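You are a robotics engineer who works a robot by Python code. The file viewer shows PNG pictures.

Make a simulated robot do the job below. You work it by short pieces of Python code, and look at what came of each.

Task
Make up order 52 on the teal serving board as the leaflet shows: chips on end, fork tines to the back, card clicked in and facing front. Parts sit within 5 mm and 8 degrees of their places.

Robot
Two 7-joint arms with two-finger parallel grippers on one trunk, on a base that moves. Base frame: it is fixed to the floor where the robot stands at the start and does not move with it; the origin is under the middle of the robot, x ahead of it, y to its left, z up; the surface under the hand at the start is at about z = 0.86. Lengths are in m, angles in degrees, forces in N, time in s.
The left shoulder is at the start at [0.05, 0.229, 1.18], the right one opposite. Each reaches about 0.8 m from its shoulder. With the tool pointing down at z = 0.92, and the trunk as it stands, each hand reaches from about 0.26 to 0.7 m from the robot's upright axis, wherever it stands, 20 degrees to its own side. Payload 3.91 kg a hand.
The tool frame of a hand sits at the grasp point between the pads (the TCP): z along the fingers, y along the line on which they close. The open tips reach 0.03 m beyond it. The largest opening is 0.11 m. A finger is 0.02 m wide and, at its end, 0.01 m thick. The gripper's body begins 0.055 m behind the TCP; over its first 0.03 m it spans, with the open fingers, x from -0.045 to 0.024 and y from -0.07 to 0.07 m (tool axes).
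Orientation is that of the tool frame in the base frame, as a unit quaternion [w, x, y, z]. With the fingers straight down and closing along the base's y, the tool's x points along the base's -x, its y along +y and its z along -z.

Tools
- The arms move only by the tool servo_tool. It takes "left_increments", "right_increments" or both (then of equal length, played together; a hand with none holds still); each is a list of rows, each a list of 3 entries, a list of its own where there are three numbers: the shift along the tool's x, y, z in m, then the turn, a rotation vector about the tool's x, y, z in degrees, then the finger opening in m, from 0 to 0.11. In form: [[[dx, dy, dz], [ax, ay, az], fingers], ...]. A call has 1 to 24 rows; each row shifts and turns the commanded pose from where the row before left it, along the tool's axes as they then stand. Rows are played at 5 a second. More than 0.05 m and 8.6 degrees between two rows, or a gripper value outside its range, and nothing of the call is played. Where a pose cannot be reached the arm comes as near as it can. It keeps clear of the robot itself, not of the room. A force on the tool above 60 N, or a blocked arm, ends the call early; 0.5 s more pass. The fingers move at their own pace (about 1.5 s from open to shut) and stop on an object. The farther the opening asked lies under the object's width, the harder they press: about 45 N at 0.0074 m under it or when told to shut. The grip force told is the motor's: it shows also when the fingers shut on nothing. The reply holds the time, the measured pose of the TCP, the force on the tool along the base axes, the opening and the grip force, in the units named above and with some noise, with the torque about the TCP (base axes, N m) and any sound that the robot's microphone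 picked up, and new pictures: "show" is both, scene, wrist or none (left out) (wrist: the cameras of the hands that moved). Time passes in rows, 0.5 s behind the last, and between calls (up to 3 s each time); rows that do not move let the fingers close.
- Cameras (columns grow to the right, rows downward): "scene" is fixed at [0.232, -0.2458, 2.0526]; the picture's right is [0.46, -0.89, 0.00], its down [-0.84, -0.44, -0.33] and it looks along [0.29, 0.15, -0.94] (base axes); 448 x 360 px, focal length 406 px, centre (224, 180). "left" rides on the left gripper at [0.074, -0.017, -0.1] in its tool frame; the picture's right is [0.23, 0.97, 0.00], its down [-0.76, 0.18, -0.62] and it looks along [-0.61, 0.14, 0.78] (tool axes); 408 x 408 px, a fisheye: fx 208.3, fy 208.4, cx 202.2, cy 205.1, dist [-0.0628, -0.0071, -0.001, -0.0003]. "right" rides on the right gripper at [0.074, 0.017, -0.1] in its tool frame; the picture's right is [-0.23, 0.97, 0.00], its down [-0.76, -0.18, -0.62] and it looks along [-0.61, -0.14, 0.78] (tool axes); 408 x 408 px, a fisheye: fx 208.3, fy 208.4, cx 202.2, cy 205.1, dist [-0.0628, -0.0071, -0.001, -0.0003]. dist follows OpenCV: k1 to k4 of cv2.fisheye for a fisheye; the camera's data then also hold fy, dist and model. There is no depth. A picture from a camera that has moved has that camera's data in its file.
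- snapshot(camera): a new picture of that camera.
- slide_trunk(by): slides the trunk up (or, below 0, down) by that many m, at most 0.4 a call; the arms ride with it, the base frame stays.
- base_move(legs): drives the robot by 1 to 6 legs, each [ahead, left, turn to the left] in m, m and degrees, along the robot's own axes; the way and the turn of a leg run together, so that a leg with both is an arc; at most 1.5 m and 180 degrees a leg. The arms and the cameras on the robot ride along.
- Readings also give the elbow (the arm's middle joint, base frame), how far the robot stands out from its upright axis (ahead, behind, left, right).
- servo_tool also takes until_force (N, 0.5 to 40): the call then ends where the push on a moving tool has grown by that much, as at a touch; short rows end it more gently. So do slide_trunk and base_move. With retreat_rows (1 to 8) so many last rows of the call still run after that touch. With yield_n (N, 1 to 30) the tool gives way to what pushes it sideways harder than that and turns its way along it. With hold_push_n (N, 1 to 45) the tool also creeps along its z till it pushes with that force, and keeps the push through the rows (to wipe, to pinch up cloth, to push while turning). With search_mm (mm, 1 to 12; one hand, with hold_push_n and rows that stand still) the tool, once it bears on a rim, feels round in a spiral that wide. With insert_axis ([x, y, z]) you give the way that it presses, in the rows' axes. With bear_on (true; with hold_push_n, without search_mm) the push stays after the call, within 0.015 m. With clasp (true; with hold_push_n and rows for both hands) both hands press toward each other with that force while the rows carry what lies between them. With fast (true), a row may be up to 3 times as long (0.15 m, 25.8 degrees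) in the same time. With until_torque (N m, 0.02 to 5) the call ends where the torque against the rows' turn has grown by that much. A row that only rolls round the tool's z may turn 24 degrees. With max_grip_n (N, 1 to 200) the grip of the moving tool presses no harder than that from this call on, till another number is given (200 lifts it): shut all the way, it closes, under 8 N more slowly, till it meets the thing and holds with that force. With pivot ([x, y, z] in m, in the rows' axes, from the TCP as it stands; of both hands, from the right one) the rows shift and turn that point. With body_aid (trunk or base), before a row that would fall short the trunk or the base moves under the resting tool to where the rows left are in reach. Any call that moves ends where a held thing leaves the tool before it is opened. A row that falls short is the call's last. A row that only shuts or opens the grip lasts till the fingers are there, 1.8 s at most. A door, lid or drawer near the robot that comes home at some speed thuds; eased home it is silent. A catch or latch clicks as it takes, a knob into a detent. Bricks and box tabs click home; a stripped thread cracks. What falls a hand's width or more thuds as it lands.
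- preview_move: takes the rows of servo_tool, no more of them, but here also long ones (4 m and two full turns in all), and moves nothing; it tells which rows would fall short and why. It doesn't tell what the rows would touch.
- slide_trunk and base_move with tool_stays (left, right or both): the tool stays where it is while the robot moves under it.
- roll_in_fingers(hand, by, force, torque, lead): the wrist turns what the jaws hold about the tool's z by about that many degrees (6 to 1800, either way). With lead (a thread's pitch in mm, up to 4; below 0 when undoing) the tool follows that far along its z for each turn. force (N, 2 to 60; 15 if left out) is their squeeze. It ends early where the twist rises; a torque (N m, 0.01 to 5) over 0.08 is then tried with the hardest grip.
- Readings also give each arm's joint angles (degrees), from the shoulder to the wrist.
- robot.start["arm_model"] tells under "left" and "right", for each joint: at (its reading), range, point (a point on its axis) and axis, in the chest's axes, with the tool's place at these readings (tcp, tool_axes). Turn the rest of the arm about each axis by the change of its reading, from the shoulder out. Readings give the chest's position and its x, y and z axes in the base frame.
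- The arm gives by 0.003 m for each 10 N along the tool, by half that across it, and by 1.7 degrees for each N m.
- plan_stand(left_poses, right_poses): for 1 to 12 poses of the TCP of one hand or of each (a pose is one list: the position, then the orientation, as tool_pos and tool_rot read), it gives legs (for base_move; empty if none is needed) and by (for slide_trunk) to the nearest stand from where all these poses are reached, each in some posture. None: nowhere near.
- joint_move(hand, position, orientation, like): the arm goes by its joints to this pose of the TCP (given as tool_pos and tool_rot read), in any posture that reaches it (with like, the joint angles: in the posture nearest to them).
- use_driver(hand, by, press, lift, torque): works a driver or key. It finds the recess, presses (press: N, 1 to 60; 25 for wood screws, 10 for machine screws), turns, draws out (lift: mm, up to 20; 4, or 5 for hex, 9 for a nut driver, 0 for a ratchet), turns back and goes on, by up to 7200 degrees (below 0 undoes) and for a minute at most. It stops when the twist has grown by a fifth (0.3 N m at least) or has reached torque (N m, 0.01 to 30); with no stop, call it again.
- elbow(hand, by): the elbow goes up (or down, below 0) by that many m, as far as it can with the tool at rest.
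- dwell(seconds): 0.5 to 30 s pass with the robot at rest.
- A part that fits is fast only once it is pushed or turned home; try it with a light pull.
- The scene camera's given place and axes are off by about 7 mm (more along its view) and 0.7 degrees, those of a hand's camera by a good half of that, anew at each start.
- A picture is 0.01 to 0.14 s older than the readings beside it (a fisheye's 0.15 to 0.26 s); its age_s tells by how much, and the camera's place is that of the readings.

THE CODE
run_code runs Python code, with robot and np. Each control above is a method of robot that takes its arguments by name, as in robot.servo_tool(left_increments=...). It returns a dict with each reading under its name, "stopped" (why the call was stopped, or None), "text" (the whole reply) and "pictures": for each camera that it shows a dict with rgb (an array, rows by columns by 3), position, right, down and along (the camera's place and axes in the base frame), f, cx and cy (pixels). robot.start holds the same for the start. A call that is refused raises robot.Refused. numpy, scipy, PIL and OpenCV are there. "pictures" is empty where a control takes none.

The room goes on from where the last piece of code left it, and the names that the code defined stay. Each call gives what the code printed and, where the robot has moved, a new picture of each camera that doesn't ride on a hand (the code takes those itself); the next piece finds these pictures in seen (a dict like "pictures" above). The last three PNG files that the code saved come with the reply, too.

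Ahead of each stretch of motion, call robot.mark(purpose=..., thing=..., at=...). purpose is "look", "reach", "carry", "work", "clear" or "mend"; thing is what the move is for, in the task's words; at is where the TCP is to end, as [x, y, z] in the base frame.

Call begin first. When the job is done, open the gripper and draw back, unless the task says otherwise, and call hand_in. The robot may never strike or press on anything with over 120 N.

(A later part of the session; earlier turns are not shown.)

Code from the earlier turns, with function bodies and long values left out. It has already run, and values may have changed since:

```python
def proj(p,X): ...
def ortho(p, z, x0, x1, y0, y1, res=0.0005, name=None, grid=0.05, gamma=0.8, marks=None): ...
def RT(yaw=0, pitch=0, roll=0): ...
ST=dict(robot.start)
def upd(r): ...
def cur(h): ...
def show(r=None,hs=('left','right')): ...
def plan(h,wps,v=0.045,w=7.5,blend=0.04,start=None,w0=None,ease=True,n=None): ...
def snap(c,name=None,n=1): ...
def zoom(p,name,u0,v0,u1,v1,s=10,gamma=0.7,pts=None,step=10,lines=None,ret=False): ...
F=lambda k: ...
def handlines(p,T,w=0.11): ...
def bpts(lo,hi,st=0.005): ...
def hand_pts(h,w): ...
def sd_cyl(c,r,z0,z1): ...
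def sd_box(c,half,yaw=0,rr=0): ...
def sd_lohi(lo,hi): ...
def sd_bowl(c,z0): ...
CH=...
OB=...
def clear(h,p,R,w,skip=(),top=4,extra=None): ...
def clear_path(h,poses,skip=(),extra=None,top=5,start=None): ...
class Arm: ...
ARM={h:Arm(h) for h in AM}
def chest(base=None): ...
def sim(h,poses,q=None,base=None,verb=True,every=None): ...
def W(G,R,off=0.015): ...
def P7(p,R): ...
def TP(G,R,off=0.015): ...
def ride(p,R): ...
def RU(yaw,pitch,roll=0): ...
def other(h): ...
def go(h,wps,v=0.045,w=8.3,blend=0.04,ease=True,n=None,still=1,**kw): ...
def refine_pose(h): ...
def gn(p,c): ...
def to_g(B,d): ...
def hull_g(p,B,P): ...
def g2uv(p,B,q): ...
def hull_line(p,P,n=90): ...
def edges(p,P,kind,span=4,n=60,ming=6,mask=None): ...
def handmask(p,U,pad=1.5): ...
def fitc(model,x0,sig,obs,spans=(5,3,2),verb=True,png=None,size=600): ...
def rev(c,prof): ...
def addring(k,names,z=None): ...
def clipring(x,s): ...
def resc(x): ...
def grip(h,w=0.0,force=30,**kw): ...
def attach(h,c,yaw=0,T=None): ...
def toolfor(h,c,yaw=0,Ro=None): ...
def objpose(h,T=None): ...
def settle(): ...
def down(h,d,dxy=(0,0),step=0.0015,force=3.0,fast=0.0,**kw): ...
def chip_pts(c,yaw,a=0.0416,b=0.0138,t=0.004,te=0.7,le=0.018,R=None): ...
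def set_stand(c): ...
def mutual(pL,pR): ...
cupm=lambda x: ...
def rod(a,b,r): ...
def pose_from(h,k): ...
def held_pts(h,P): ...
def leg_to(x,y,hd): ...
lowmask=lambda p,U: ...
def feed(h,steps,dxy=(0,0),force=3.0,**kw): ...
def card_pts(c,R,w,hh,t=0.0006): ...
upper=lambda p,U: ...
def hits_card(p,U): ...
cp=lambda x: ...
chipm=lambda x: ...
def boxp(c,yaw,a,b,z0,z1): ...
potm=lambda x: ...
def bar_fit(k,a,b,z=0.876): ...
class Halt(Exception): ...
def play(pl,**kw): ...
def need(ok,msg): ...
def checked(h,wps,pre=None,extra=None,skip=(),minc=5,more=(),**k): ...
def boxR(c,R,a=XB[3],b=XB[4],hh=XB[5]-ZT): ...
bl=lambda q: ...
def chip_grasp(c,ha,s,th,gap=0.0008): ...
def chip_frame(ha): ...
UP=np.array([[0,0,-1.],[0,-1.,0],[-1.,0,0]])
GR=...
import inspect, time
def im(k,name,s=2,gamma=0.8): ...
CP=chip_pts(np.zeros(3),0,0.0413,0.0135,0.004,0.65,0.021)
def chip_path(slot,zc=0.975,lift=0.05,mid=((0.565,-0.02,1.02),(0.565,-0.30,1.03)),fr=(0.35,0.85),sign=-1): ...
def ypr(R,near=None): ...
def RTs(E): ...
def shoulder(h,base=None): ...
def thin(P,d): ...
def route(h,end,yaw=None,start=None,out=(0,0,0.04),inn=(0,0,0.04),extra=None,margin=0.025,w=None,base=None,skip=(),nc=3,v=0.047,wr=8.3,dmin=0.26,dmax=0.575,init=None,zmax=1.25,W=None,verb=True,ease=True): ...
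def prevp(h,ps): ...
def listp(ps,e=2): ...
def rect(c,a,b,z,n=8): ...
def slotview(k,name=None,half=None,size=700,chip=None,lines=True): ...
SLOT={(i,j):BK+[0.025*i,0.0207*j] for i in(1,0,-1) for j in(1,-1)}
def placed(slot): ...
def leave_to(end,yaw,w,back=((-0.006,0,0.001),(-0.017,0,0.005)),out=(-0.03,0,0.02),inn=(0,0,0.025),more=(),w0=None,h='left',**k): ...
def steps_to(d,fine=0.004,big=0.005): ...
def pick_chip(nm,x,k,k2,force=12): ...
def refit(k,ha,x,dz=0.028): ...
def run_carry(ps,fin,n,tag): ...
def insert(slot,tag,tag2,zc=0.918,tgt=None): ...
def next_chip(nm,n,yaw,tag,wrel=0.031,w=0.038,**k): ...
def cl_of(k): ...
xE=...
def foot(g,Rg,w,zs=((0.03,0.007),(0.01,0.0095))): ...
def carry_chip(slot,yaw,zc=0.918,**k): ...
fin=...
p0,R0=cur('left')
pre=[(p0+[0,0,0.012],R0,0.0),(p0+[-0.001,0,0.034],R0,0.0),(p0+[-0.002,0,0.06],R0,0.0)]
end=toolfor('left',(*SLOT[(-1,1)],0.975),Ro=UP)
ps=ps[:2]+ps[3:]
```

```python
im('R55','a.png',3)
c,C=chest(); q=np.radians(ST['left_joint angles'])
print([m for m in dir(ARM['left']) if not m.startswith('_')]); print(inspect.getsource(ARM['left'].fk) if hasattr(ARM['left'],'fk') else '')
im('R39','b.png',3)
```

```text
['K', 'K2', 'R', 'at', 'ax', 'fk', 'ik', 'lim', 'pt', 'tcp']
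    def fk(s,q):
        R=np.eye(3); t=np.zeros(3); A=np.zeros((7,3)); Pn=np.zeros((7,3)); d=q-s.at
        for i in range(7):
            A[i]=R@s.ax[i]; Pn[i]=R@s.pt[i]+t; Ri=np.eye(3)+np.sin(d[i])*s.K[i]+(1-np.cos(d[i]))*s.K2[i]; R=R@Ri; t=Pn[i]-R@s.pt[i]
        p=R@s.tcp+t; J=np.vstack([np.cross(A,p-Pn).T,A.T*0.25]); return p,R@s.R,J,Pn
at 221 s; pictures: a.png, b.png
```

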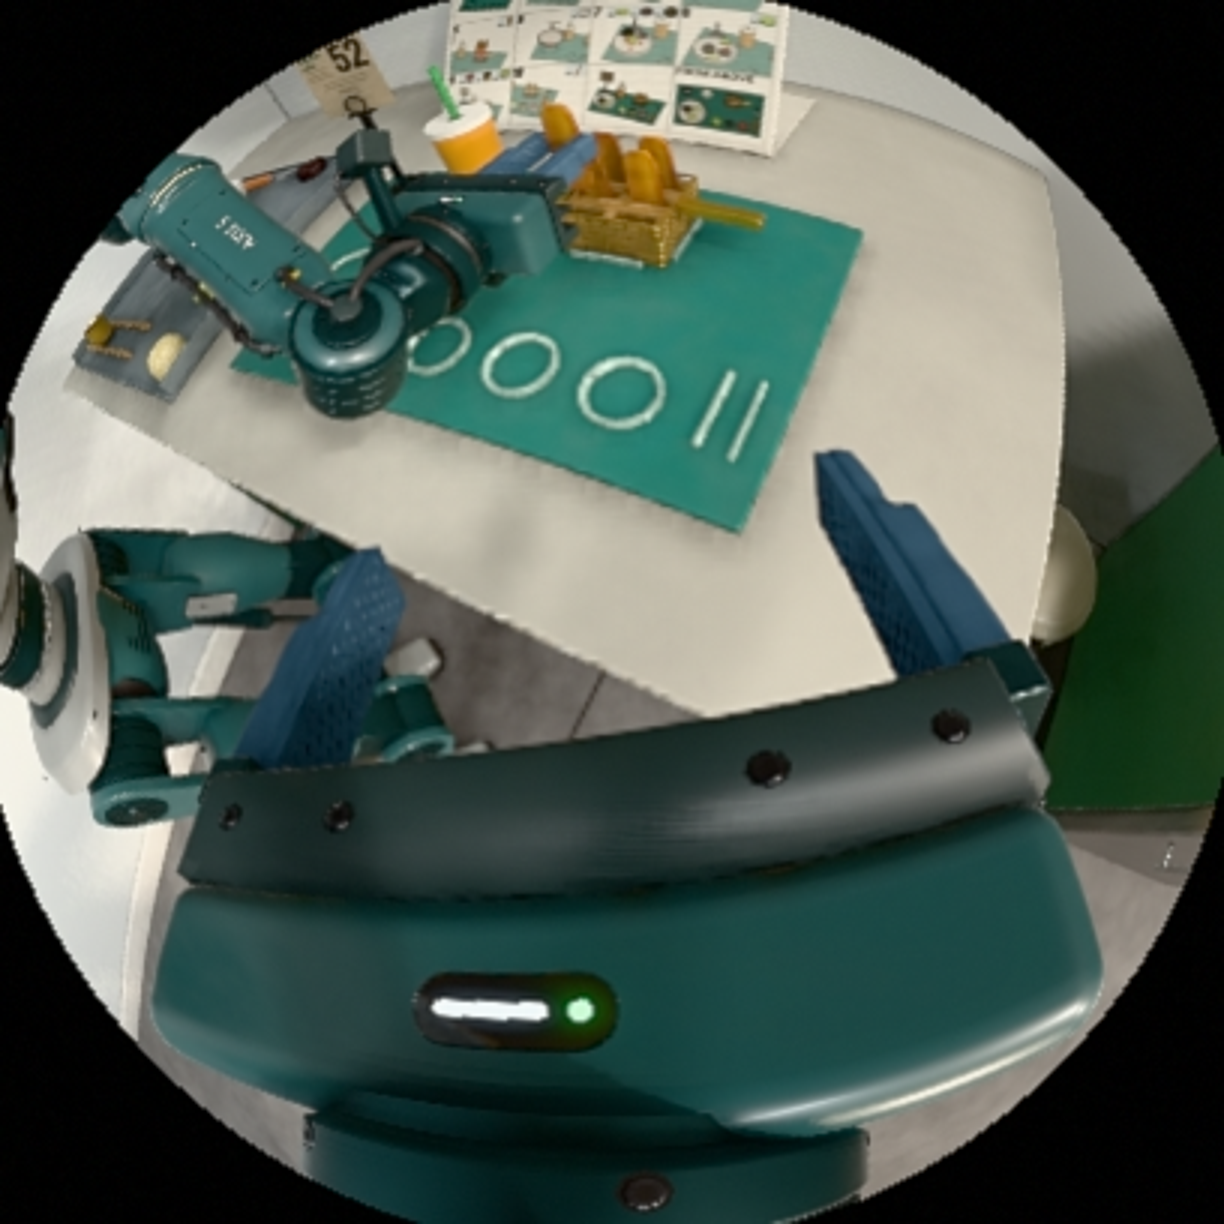

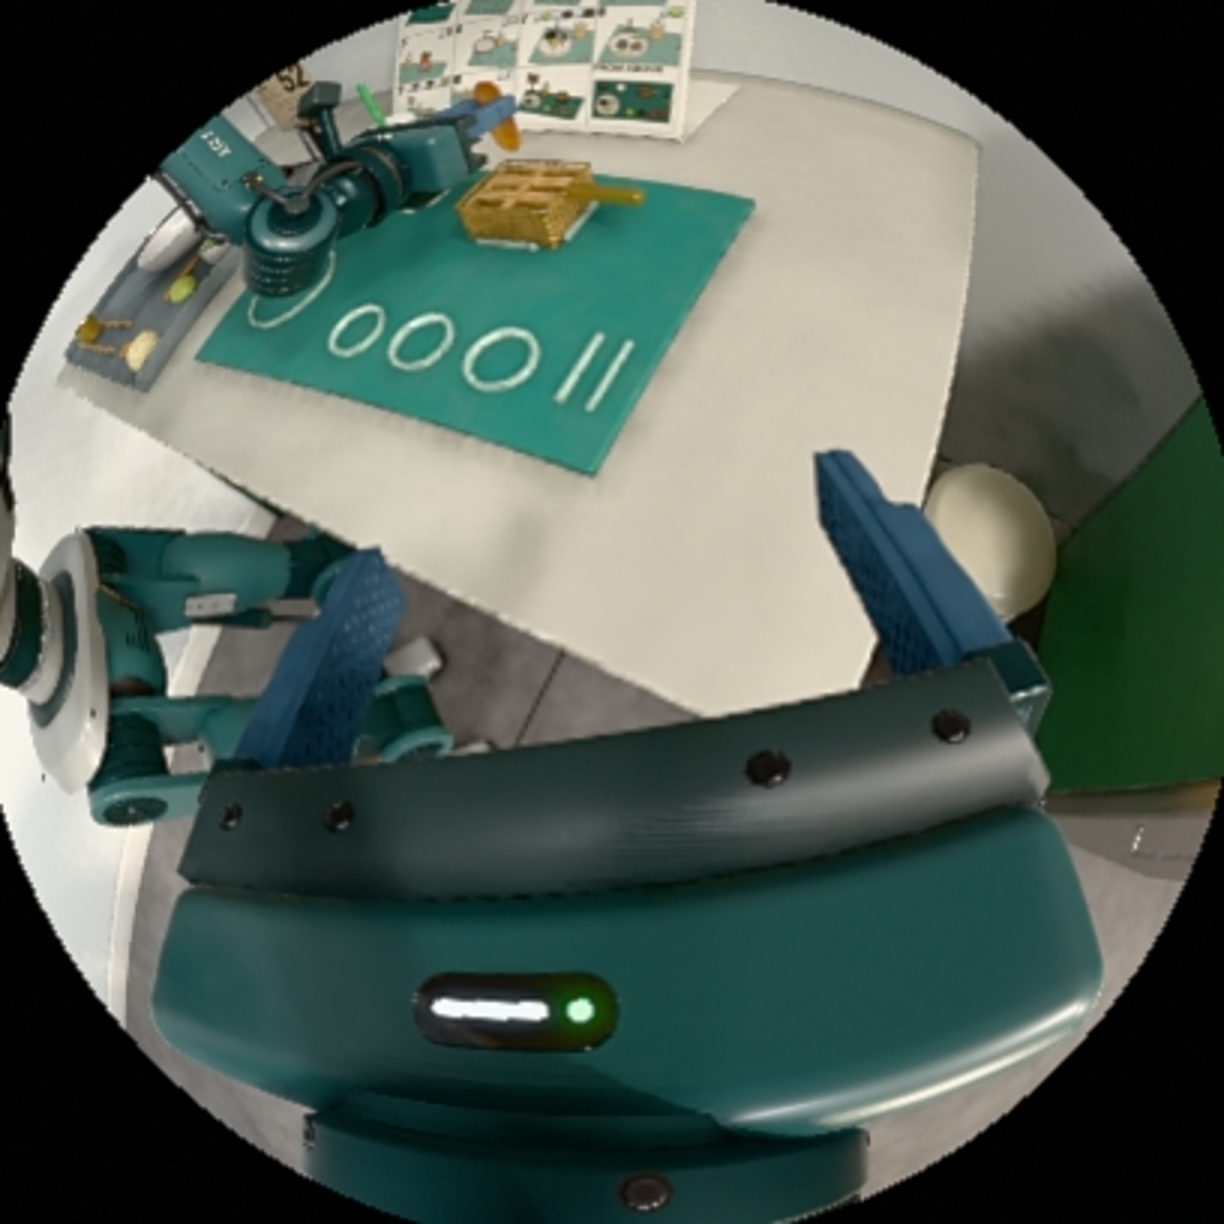

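```python
def wrist_geo(q,base=None,h='left'):
    c,C=chest(base); p,R,J,Pn=ARM[h].fk(np.radians(q)); A=(J[3:].T*4)@C.T; P=c+Pn@C.T
    z=(C@R)[:,2]; tcp=c+C@p; return tcp-0.19*z,A,P
w,A,P=wrist_geo(ST['left_joint angles']); print(w,A[5],P[4:])
def circ(c,a,r,n=40):
    u=np.cross(a,[1,0,0.01]); u/=np.linalg.norm(u); v=np.cross(a,u); t=np.linspace(0,2*np.pi,n); return c+r*(np.outer(np.cos(t),u)+np.outer(np.sin(t),v))
p=F('R55'); a=A[5]*np.sign(A[5][2])
zoom(p,'a.png',60,60,180,160,8,0.6,lines=[proj(p,circ(w+a*h_,a,0.035)) for h_ in(0.04,0,-0.04)],pts=[proj(p,w)])
p=F('S55'); zoom(p,'b.png',290,260,370,330,10,0.6,lines=[proj(p,circ(w+a*h_,a,0.035)) for h_ in(0.04,0,-0.04)],pts=[proj(p,w)])
```

```text
[ 0.4114 -0.4355  0.9956] [-0.0599  0.5048 -0.8611] [[ 0.4576 -0.2626  1.0937]
 [ 0.4114 -0.4354  0.9956]
 [ 0.4663 -0.4358  0.9916]]
at 221 s; pictures: a.png, b.png
```

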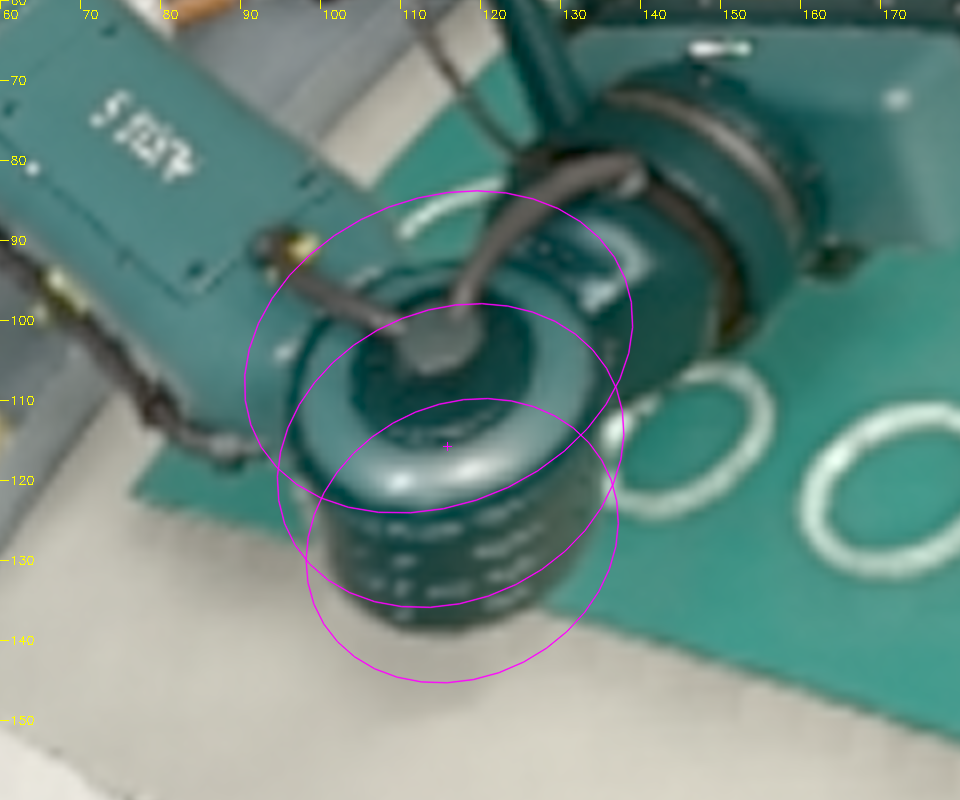

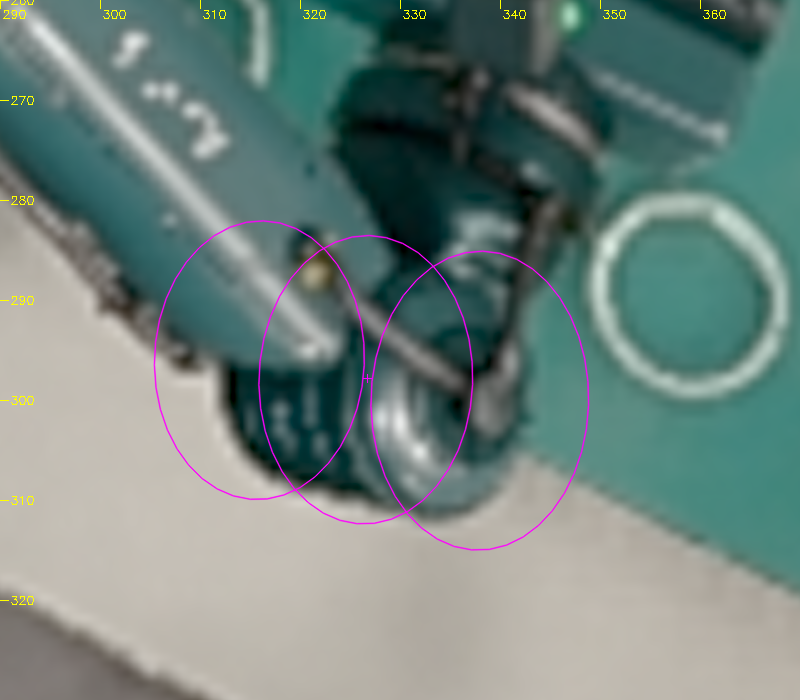

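```python
c=insert((-1,1),'55','56',zc=0.9248,tgt=SLOT[(-1,1)]+[-0.0004,0.0005])
GR['F']=(164.4,0.0175,3)
g,Rg=chip_grasp(CH['F'],*GR['F']); print(g,np.linalg.norm(g-0.19*Rg[:,2]-shoulder('left')),clear('left',g,Rg,0.032,skip=('trayfloor','counter','chipF')))
```

```text
t 224.9 stopped None base [0.1357, -0.0892, -30.3] chest [0.1349, -0.0903, 1.1808]
  left [ 0.6    -0.4337  0.9315] z [ 0.997 -0.006 -0.072] y [-0.006 -1.     0.   ] w 0.0274 g 11.5 F [-0.3, 0.5, 0.1] T [-0.03, -0.04, 0.01] 
    q [69.4, -22.7, -115.5, 44.8, 7.1, -98.9, -63.5] elb [0.4458, -0.1628, 1.0715]
chip [ 0.6275 -0.4342  0.925 ]
[0.7094 0.4861 0.8978] 0.5922733893936136 [(5.8, 'f:trayL'), (18.2, 'b:wall'), (20.8, 'f:red'), (29.7, 'f:cardhold')]
at 225 s; pictures: scene, a.png
```

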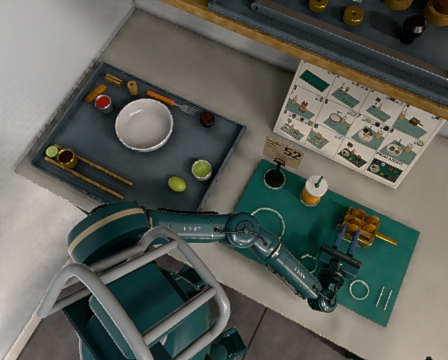

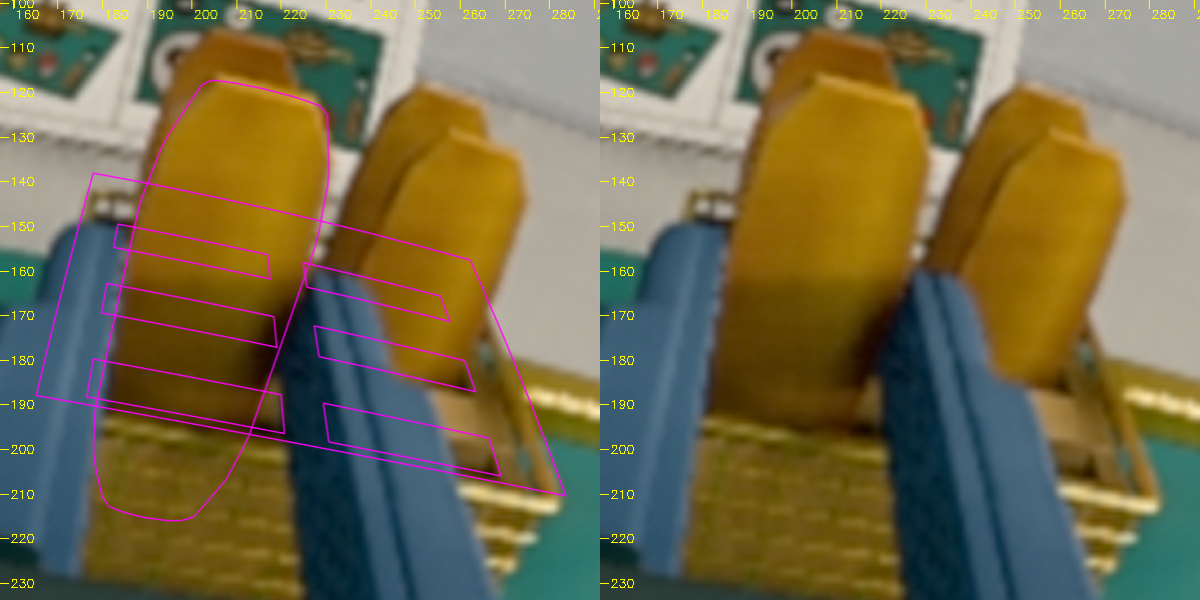

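```python
p=F('L53'); q=F('L54'); print(p['position'],q['position'])
a=ortho(p,0.891,0.62,0.78,0.46,0.56,0.0002,'a.png',grid=0.01,gamma=0.55)
a=ortho(q,0.891,0.62,0.78,0.46,0.56,0.0002,'b.png',grid=0.01,gamma=0.55)
xF2=fitc(chipm,np.array([0.6912,0.4912,0.8725,-15.6]),np.array([0.003,0.003,0.001,3]),[(p,'or'),(q,'or')])
for s in(0.0175,0.008,0.004):
  for th in(3,8):
    g,Rg=chip_grasp(xF2,xF2[3],s,th); print(s,th,round(np.linalg.norm(g-0.19*Rg[:,2]-shoulder('left')),3),clear('left',g,Rg,0.031,skip=('trayfloor','counter','chipF')))
```

```text
[0.7178 0.4975 1.0472] [0.7169 0.4943 0.9945]
fit [  0.6914   0.4912   0.8727 -15.3652] sd [0.0001 0.0001 0.0003 0.2547] n [58, 46] med px 0.43
0.0175 3 0.565 [(-3.3, 'f:trayL'), (5.5, 'b:wall'), (15.7, 'f:red'), (32.5, 'f:wall')]
0.0175 8 0.557 [(-3.7, 'f:trayL'), (2.5, 'b:wall'), (15.7, 'f:red'), (30.6, 'f:wall')]
0.008 3 0.569 [(-0.8, 'f:trayL'), (8.0, 'b:wall'), (15.7, 'f:red'), (35.0, 'f:wall')]
0.008 8 0.561 [(-1.2, 'f:trayL'), (5.0, 'b:wall'), (15.7, 'f:red'), (33.1, 'f:wall')]
0.004 3 0.571 [(0.3, 'f:trayL'), (9.1, 'b:wall'), (15.7, 'f:red'), (36.1, 'f:wall')]
0.004 8 0.563 [(-0.2, 'f:trayL'), (6.1, 'b:wall'), (15.7, 'f:red'), (34.2, 'f:wall')]
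at 225 s; pictures: a.png, b.png
```

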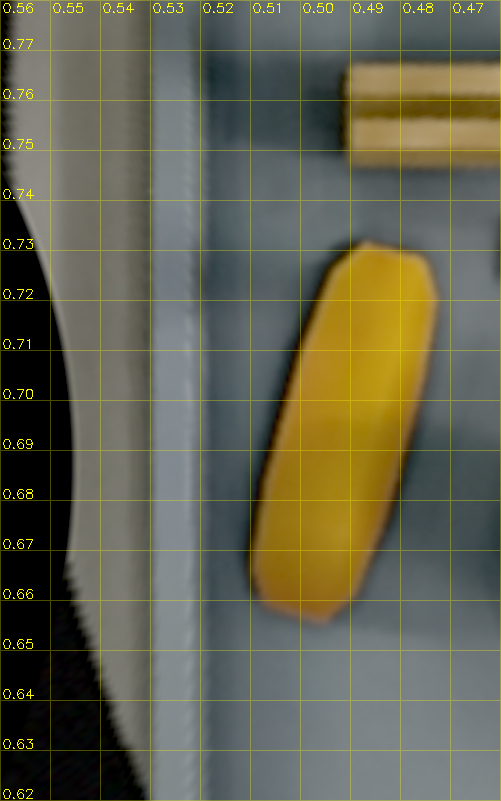

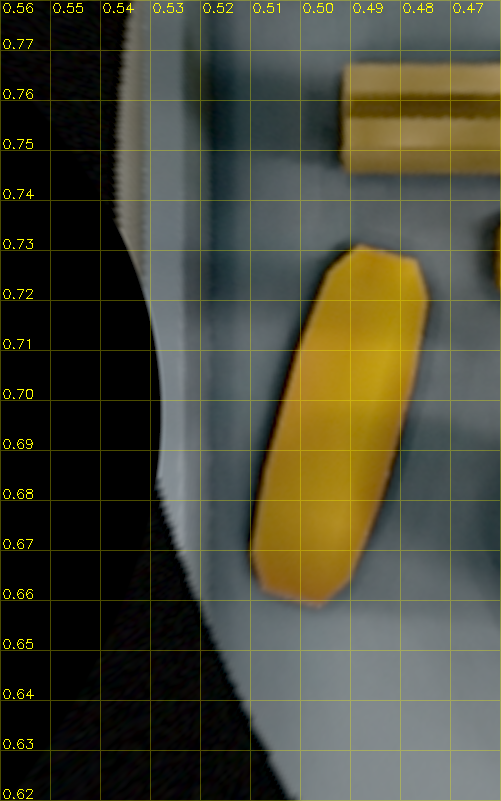

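```python
placed((-1,1)); OB['trayL']=sd_box((0.595,0.526,0.8705),(0.215,0.004,0.0205))
CH['F']=(0.6914,0.4912,-15.4); GR['F']=(-15.4,0.004,3)
g,Rg=chip_grasp(CH['F'],*GR['F']); hov=(g+[0,-0.01,0.055],Rg); print(g,clear('left',*hov,0.031))
pose_from('left','L56'); other('left')
ps=leave_to(hov,164,0.031,back=((-0.006,0,0.002),(-0.017,0,0.007)),inn=(0,-0.025,0.02),more=[(g,Rg,0.031)],init=np.array([[0.57,-0.2,1.0],[0.6,0.05,1.02],[0.66,0.3,1.0]]),dmax=0.585); listp(ps,2); sim('left',ps,every=3)
```

```text
[0.6862 0.4926 0.8978] [(14.6, 'f:red'), (19.0, 'b:wall'), (34.7, 'f:trayL'), (46.0, 'f:wall')]
27 rows [(11.8, 'f:basket', 0), (13.1, 'f:chip-11', 0), (14.2, 'f:red', 26), (19.0, 'b:wall', 26), (26.5, 'b:card', 9), (29.2, 'f:cup', 4), (30.3, 'b:board', 0)]
left hand would fall short: row 15, 16, 17, 18, 19, 20, 21, 22, 23 (row 15: joint 3, 6 at its end (1 is at the shoulder); short by 0.044 m and 7.0 degrees; another posture of the arm reaches the last pose; with body_aid the robot looks for a place from which the rows are in reach)
Traceback (most recent call last):
  File "code118", line 5, in <module>
    ps=leave_to(hov,164,0.031,back=((-0.006,0,0.002),(-0.017,0,0.007)),inn=(0,-0.025,0.02),more=[(g,Rg,0.031)],init=np.array([[0.57,-0.2,1.0],[0.6,0.05,1.02],[0.66,0.3,1.0]]),dmax=0.585); listp(ps,2); sim('left',ps,every=3)
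  File "code94", line 4, in leave_to
    need(prevp(h,ps+list(more)),'reach'); return ps
    ~~~~^^^^^^^^^^^^^^^^^^^^^^^^^^^^^^^^
  File "code74", line 14, in need
    if not ok: raise Halt(msg)
               ^^^^^^^^^^^^^^^
Halt: reach
at 225 s; pictures: scene
```

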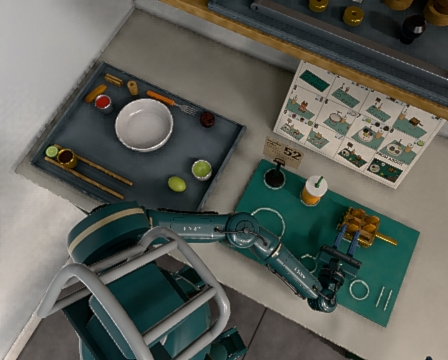

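```python
src=inspect.getsource(route)
src=src.replace("verb=True,ease=True):","verb=True,ease=True,bend=104,rinit=None):")
src=src.replace("    if init is not None: C0[:,:3]=init\n","    if init is not None: C0[:,:3]=init\n    if rinit is not None: C0[:,3:]=rinit\n")
src=src.replace("        D=np.diff(X/sc,axis=0)\n","        D=np.diff(X/sc,axis=0); bd=bendang(h,X[:,:3],R,sh); Rr=Rot.from_matrix(R); D[:,3:]=np.degrees((Rr[1:]*Rr[:-1].inv()).as_rotvec())/wr\n")
src=src.replace("0.02*X[:,5]]","0.02*X[:,5],0.4*np.maximum(0,bd-max(bend,bd[0],bd[-1]))]")
def bendang(h,P,R,sh,phi=20):
    W=P-0.19*R[:,:,2]; u=W-sh; d=np.linalg.norm(u,axis=1)[:,None]; u=u/d; l=np.cross([0,0,1.0],u); l/=np.linalg.norm(l,axis=1)[:,None]; up=np.cross(u,l)
    n=l*np.cos(np.radians(phi))*(1 if h=='left' else -1)+up*np.sin(np.radians(phi))
    E=sh+u*d/2+n*np.sqrt(np.maximum(0.307**2-d**2/4,1e-6)); f=W-E; f/=np.linalg.norm(f,axis=1)[:,None]
    return np.degrees(np.arccos(np.clip((f*R[:,:,2]).sum(1),-1,1)))
ROUTE_SRC=src; exec(src)
p0,R0=cur('left'); print(bendang('left',p0[None],R0[None],shoulder('left')),bendang('left',g[None],Rg[None],shoulder('left')))
try:
    ps=leave_to(hov,164,0.031,back=((-0.006,0,0.002),(-0.017,0,0.007)),inn=(0,-0.025,0.02),more=[(g,Rg,0.031)],init=np.array([[0.57,-0.2,1.0],[0.6,0.05,1.02],[0.66,0.3,1.0]]),rinit=np.array([[140,-55,0],[190,-20,0],[260,0,0]])+[ypr(R0)[0]-180+60,0,0],dmax=0.585); listp(ps,2); sim('left',ps,every=3)
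except Halt as e: print(e)
```

```text
[94.6023] [71.7381]
27 rows [(11.5, 'f:basket', 0), (13.4, 'f:chip-11', 0), (14.2, 'f:red', 26), (19.0, 'b:wall', 26), (24.4, 'f:cup', 5), (27.7, 'b:card', 10), (30.5, 'b:board', 0)]
every row is in reach
0 [ 0.594 -0.434  0.933] [179. -86.  -1.] 0.031
2 [ 0.573 -0.427  0.946] [-180.  -84.   -0.] 0.031
4 [ 0.574 -0.373  0.951] [-172.  -71.    3.] 0.031
6 [ 0.587 -0.301  0.949] [-160.  -57.    7.] 0.031
8 [ 0.6   -0.222  0.95 ] [-147.  -45.    9.] 0.031
10 [ 0.609 -0.138  0.956] [-133.  -38.    9.] 0.031
12 [ 0.618 -0.05   0.969] [-118.  -33.    8.] 0.031
14 [0.63  0.041 0.988] [-103.  -29.    6.] 0.031
16 [0.647 0.13  1.012] [-90. -25.   6.] 0.031
18 [0.667 0.219 1.034] [-78. -19.   6.] 0.031
20 [0.686 0.307 1.048] [-63. -13.   6.] 0.031
22 [0.696 0.375 1.041] [-48.  -7.   5.] 0.031
24 [0.695 0.424 1.014] [-32.  -2.   3.] 0.031
26 [0.689 0.462 0.975] [-19.   2.   1.] 0.031
28 [0.686 0.483 0.953] [-15.   3.  -0.] 0.031
0 [  68.  -22. -113.   46.    3. -100.  -65.] 0.0001 [ 0.45 -0.16  1.07] 0.578
3 [  68.  -15. -102.   64.    1. -110.  -70.] 0.0001 [ 0.48 -0.14  1.07] 0.54
6 [  79.    4. -102.   91.   34. -115.  -50.] 0.0001 [ 0.56 -0.07  1.12] 0.456
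9 [  86.   25. -102.  109.   55. -111.  -31.] 0.0002 [0.6  0.04 1.16] 0.386
12 [  96.   48. -108.  121.   70. -106.  -17.] 0.0 [0.59 0.16 1.2 ] 0.336
15 [ 106.   75. -110.  123.   76. -107.  -22.] 0.0 [0.52 0.29 1.2 ] 0.325
18 [ 109.   96. -102.  112.   75. -110.  -36.] 0.0 [0.44 0.36 1.17] 0.375
21 [ 105.  102.  -92.   89.   75. -106.  -42.] 0.0 [0.41 0.37 1.17] 0.463
24 [100. 104. -92.  71.  82. -96. -36.] 0.0 [0.4  0.38 1.17] 0.52
27 [  97.  105. -101.   58.   92.  -83.  -32.] 0.0 [0.4  0.38 1.17] 0.552
left err 0.0092 margin 0 dmax 0.578 q [  96.  104. -102.   56.   94.  -82.  -33.] elbow [0.4  0.37 1.17]
at 225 s; pictures: scene
```

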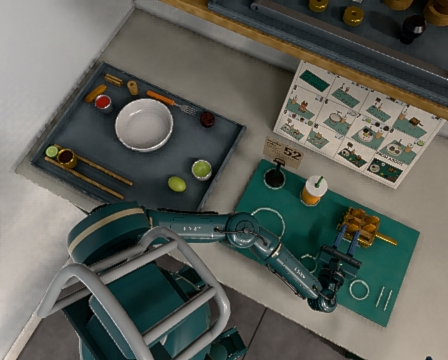

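```python
ps=leave_to(hov,164,0.031,back=((-0.006,0,0.002),(-0.017,0,0.007)),out=(-0.03,0,0.03),inn=(0,-0.025,0.02),more=[(g,Rg,0.031)],init=np.array([[0.57,-0.2,1.0],[0.6,0.05,1.02],[0.66,0.3,1.0]]),rinit=np.array([[140,-55,0],[190,-20,0],[260,0,0]])+[ypr(R0)[0]-180+60,0,0],dmax=0.585,bend=101); listp(ps,3); o=sim('left',ps)
need(len(ps)<=31,'long'); k=len(ps)-24; need(prevp('left',ps[:16]),'reach'); need(clear_path('left',ps[2:],start=ps[1][:2],top=1)[0][0]>9,'clear')
robot.mark(purpose='clear',thing='chip 5',at=[float(x) for x in ps[1][0]])
r=grip('left',0.031,12); print(r.get('heard'))
robot.mark(purpose='reach',thing='chip 6',at=[float(x) for x in g])
play({'left':ps[:k]}); r=play({'left':ps[k:]}); settle(); show(r,('left',))
snap('left','L57',4); snap('right','R57',2); snap('scene','S57',2); im('L57','a.png')
p=F('L57'); print(p['T'][0],hov[0])
xF=fitc(chipm,np.array([CH['F'][0],CH['F'][1],0.8725,CH['F'][2]]),np.array([0.003,0.003,0.0005,3]),[(p,'or')],png='b.png')
slotview('R57','c.png',size=600)
```

```text
28 rows [(12.4, 'f:basket', 0), (13.5, 'f:chip-11', 0), (14.1, 'f:red', 27), (19.0, 'b:wall', 27), (25.5, 'f:cup', 7), (31.4, 'b:board', 0), (34.7, 'f:trayL', 27)]
every row is in reach
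0 [ 0.594 -0.434  0.933] [179. -86.  -1.] 0.031
3 [ 0.569 -0.421  0.954] [-177.  -79.    1.] 0.031
6 [ 0.581 -0.356  0.949] [-162.  -57.    7.] 0.031
9 [ 0.593 -0.249  0.949] [-141.  -41.    9.] 0.031
12 [ 0.599 -0.111  0.968] [-120.  -33.    8.] 0.031
15 [0.615 0.024 0.998] [-101.  -28.    6.] 0.031
18 [0.645 0.157 1.033] [-83. -21.   6.] 0.031
21 [0.679 0.29  1.055] [-63. -12.   6.] 0.031
24 [0.693 0.391 1.033] [-40.  -4.   4.] 0.031
27 [0.688 0.461 0.974] [-19.   2.   1.] 0.031
29 [0.686 0.483 0.953] [-15.   3.  -0.] 0.031
left err 0.0003 margin 0 dmax 0.578 q [  98.  104. -102.   56.   93.  -82.  -33.] elbow [0.4  0.37 1.17]
every row is in reach
None
t 233.0 stopped None base [0.1357, -0.0892, -30.3] chest [0.1349, -0.0902, 1.1809]
  left [0.6832 0.4827 0.9509] z [ 0.05  -0.017 -0.999] y [ 0.264  0.965 -0.003] w 0.031 g 0.0 F [-0.6, 0.7, 0.7] T [0.02, 0.01, -0.01] 
    q [103.6, 105.0, -105.2, 56.5, 90.1, -83.8, -33.5] elb [0.3965, 0.3777, 1.1604]
   left joints allow a turn about the tool's z of [130.0, -200.0]
[0.6832 0.4826 0.9513] [0.6862 0.4826 0.9528]
fit [  0.6888   0.4897   0.873  -15.4212] sd [0.0004 0.0002 0.0009 0.3542] n [60] med px 0.46
at 233 s; pictures: scene, a.png, b.png, c.png
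```

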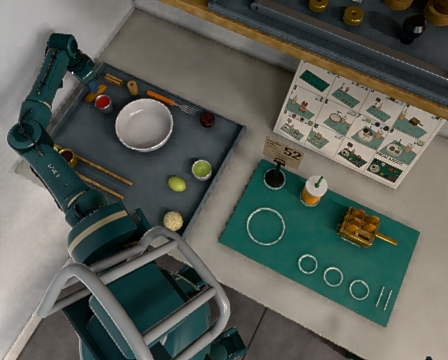

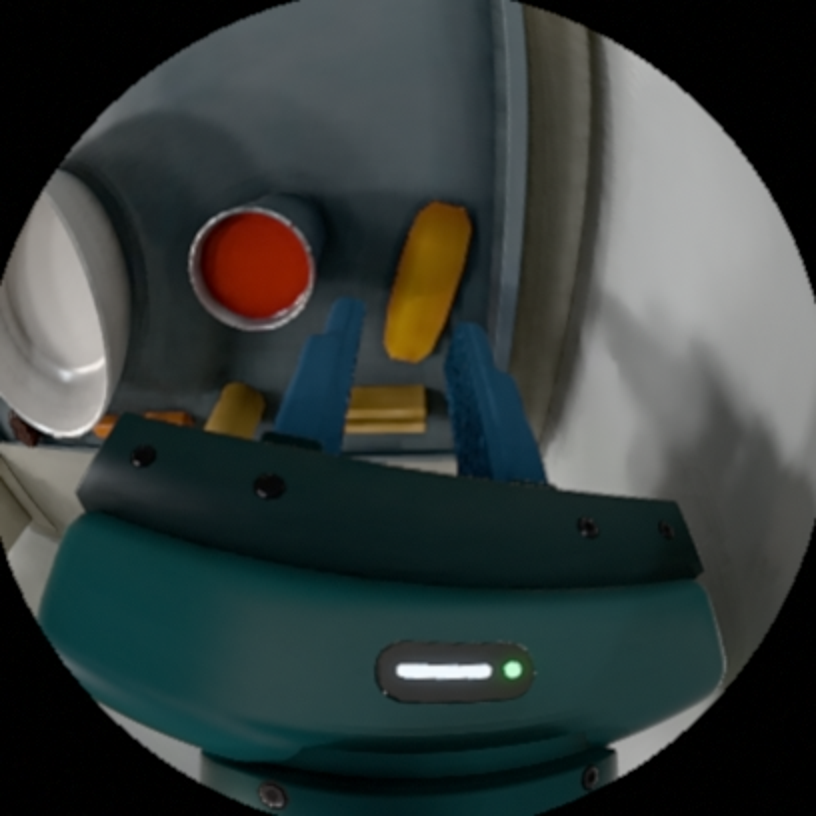

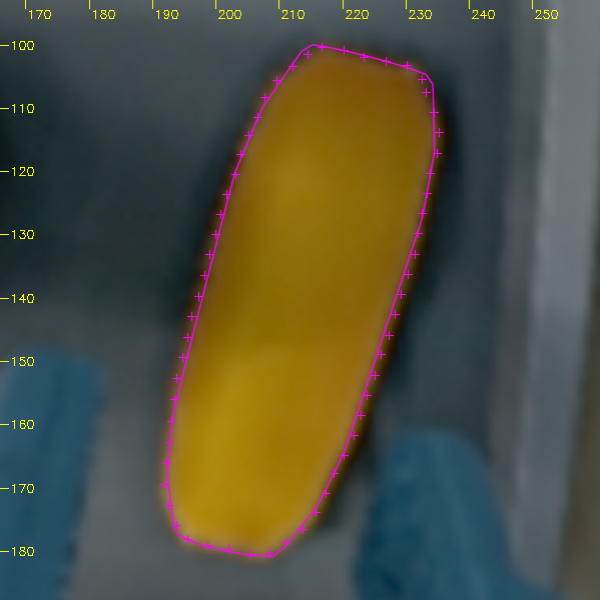

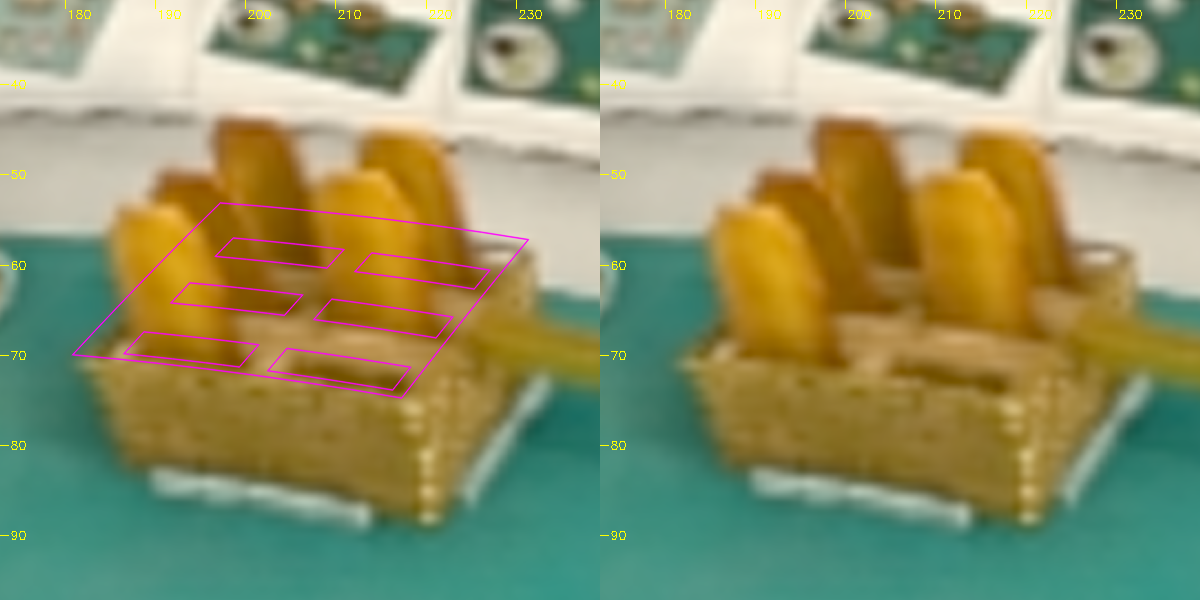

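```python
p=F('L57'); print(p['position'])
g,Rg=chip_grasp(xF,xF[3],0.004,3); print(g)
ln=lambda y,z:proj(p,np.c_[np.linspace(0.6,0.8,20),np.full(20,y),np.full(20,z)])
L=[proj(p,q) for q in foot(g+[0,0,0.002],Rg,0.031,((0.03,0.007),(0.0065,0.0095)))]+[ln(0.522,0.868),ln(0.522,0.891),ln(0.53,0.891),ln(0.563,0.86)]
zoom(p,'a.png',170,80,320,220,6,0.5,lines=L); zoom(p,'b.png',170,80,320,220,6,0.5)
```

```text
[0.6074 0.4863 1.0481]
[0.6836 0.4911 0.8978]
at 233 s; pictures: a.png, b.png
```

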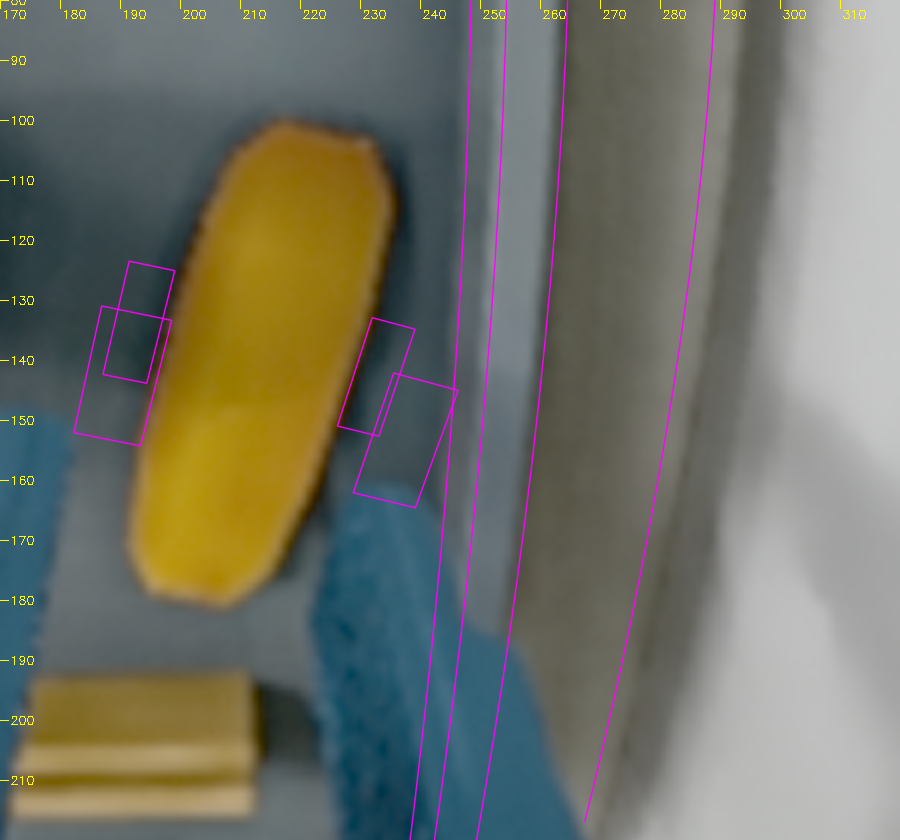

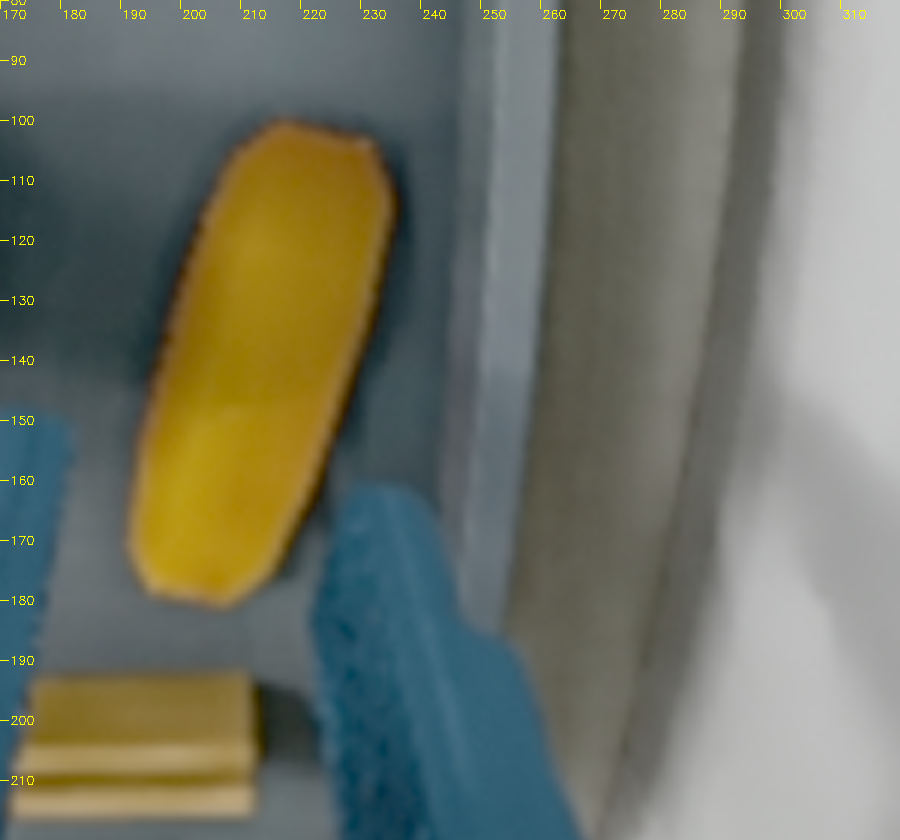

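```python
pick_chip('F',xF,'L57','L58')
refit('L58',-15.4,xF,dz=0.027)
im('L58','a.png')
```

```text
to [0.6836 0.4911 0.8978] turn 0.24044443295966142
stopped in row 14 (left hand): the force on the tool changed by as much as was asked; the commanded pose now lies on the row's line, as far along as the tool got [0.6826 0.4919 0.8982] [0.1, -1.1, -0.3]
t 238.0 stopped None base [0.1357, -0.0892, -30.3] chest [0.1349, -0.0903, 1.1809]
  left [0.6826 0.4919 0.8982] z [ 0.047 -0.012 -0.999] y [0.266 0.964 0.   ] w 0.0272 g 9.3 F [-1.0, -0.2, 0.2] T [0.0, -0.02, 0.01] 
    q [103.3, 101.6, -119.7, 50.7, 100.3, -73.1, -37.1] elb [0.4074, 0.3718, 1.1625]
fit [  0.6897   0.4897   0.8714 -14.7721] sd [0.0002 0.0002 0.0004 0.3911] n [36] med px 0.27
(array([-0.0049,  0.0001,  0.0275]), array([[-0.9988,  0.0107, -0.0483],
       [ 0.0106,  0.9999,  0.0023],
       [ 0.0483,  0.0018, -0.9988]]))
fit [  0.6896   0.4897   0.8717 -14.8825] sd [0.0002 0.0002 0.0002 0.3691] n [36] med px 0.27
[-0.0048  0.      0.0272] 0.5015964817928538
at 238 s; pictures: scene, b.png, a.png
```

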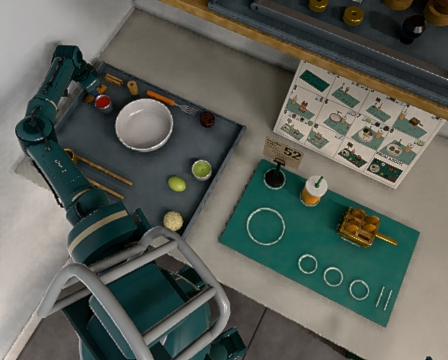

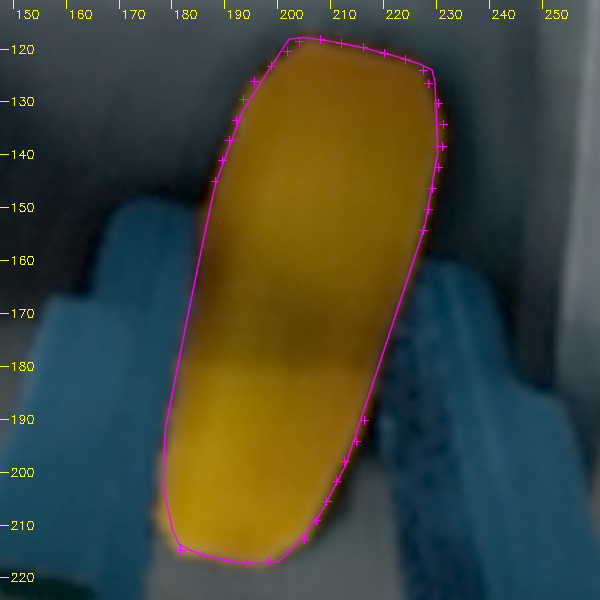

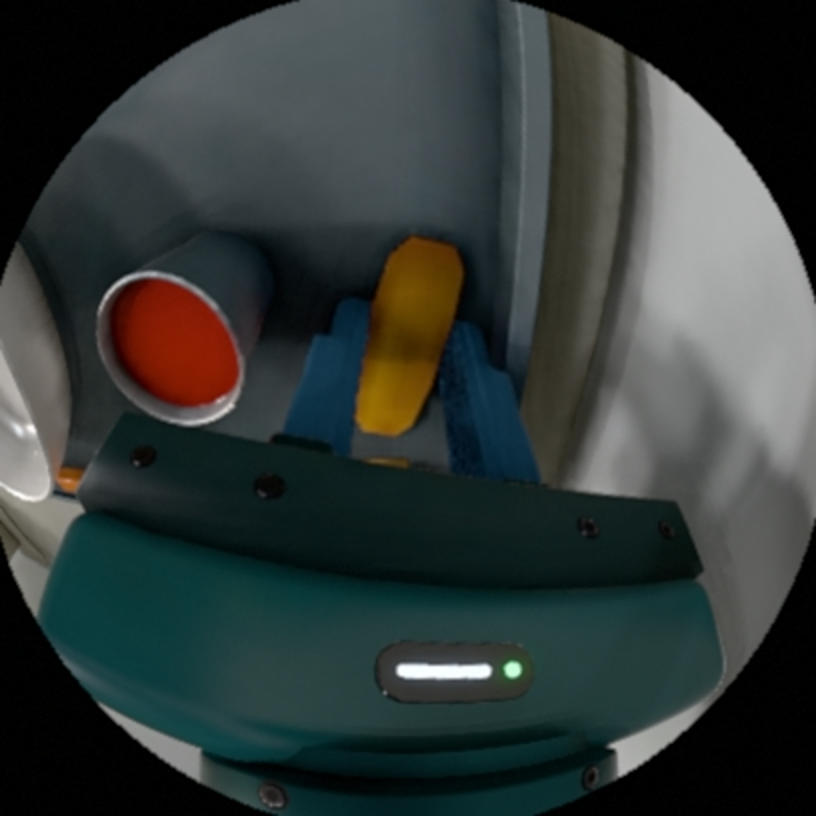

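```python
SLOT[(-1,-1)]=np.array([0.6282,-0.4774])
p0,R0=cur('left'); e0=ypr(R0)
wps=[(p0+[0.001,-0.002,0.07],R0),((0.685,0.43,1.02),RT(e0[0]-22,-3,3))]
ps=plan('left',wps,w=8.3,blend=0.03); listp(ps,1); print(clear_path('left',ps,extra=held_pts('left',CP),top=8)); need(prevp('left',ps),'reach')
leg=leg_to(0.1345,-0.185,-30); print(leg)
fin=toolfor('left',(*SLOT[(-1,-1)],0.9245),Ro=UP)
robot.mark(purpose='carry',thing='chip 6',at=[float(x) for x in fin[0]])
r=play({'left':ps}); need(0.025<ST['left_width']<0.029,'width')
r=upd(robot.base_move(legs=[leg])); show(r); need(not r['stopped'],'base')
y0=ypr(cur('left')[1])[0]
ps,fin=carry_chip((-1,-1),-180-y0,zc=0.9245,out=(0,-0.02,0.0),init=np.array([[0.63,0.12,1.02],[0.59,-0.12,1.0],[0.57,-0.35,1.0]]),rinit=np.array([[-80,-15,0],[-120,-35,0],[-155,-58,0]]),dmax=0.58,bend=102)
```

```text
0 [0.684 0.491 0.922] [-15.   3.   0.] 0.0
1 [0.684 0.487 0.957] [-15.   3.   0.] 0.0
2 [0.685 0.473 0.982] [-22.   1.   1.] 0.0
3 [0.685 0.452 1.001] [-29.  -1.   2.] 0.0
4 [0.685 0.437 1.014] [-35.  -2.   3.] 0.0
5 [0.685 0.43  1.02 ] [-37.  -3.   3.] 0.0
[(9.2, 'x:trayfloor', 0), (9.7, 'f:trayfloor', 0), (10.9, 'b:wall', 0), (12.7, 'x:trayL', 0), (17.2, 'x:counter', 0), (17.7, 'f:counter', 0), (18.8, 'f:trayL', 0), (19.4, 'x:cardhold', 0)]
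every row is in reach
[0.04700697308342995, -0.08220427968578384, 0.008555015135257804]
t 241.3 stopped None base [0.1328, -0.1857, -30.0] chest [0.1343, -0.1853, 1.1808]
  left [0.6825 0.3375 1.0192] z [-0.009  0.073 -0.997] y [0.605 0.794 0.052] w 0.0272 g 9.3 F [0.9, 0.1, -0.7] T [0.0, -0.03, 0.02] 
    q [97.9, 105.6, -89.1, 72.3, 81.1, -97.8, -41.5] elb [0.3894, 0.283, 1.1737]
  right [ 0.3307 -0.7326  1.0707] z [ 0.67   0.468 -0.576] y [ 0.571 -0.821 -0.003] w 0.1097 g 0.1 F [0.2, 0.0, 1.0] T [0.0, -0.01, 0.04] 
    q [36.8, 87.7, -35.2, 96.3, -42.3, 65.0, -68.0] elb [-0.0652, -0.6909, 1.1732]
25 rows [(14.4, 'x:chip-11', 24), (16.2, 'x:basket', 24), (16.5, 'x:chip0-1', 24), (21.8, 'f:chip0-1', 24), (22.0, 'f:chip-11', 24), (26.0, 'x:chip01', 24), (26.4, 'b:card', 10)]
0 [0.681 0.322 1.019] [-38.  -3.   3.] 0.0
3 [0.656 0.202 1.013] [-56. -10.   5.] 0.0
6 [0.63  0.073 1.008] [-78. -19.   6.] 0.0
9 [ 0.61  -0.053  1.003] [-101.  -28.    6.] 0.0
12 [ 0.591 -0.189  0.993] [-120.  -36.    7.] 0.0
15 [ 0.574 -0.326  0.982] [-137.  -44.    8.] 0.0
18 [ 0.569 -0.445  0.98 ] [-158.  -58.    6.] 0.0
21 [ 0.588 -0.48   0.994] [-177.  -78.   -1.] 0.0
24 [ 0.601 -0.477  0.981] [175. -87.  -5.] 0.0
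left err 0.0002 margin 0 dmax 0.517 q [  89.  -16. -128.   72.   29. -108.  -51.] elbow [ 0.5  -0.25  1.16]
[(1.6, 'f:basket'), (1.6, 'f:chip-11'), (17.7, 'f:chip0-1'), (18.3, 'b:board'), (18.3, 'f:chip01'), (26.9, 'b:counter')]
every row is in reach
at 241 s; pictures: scene
```

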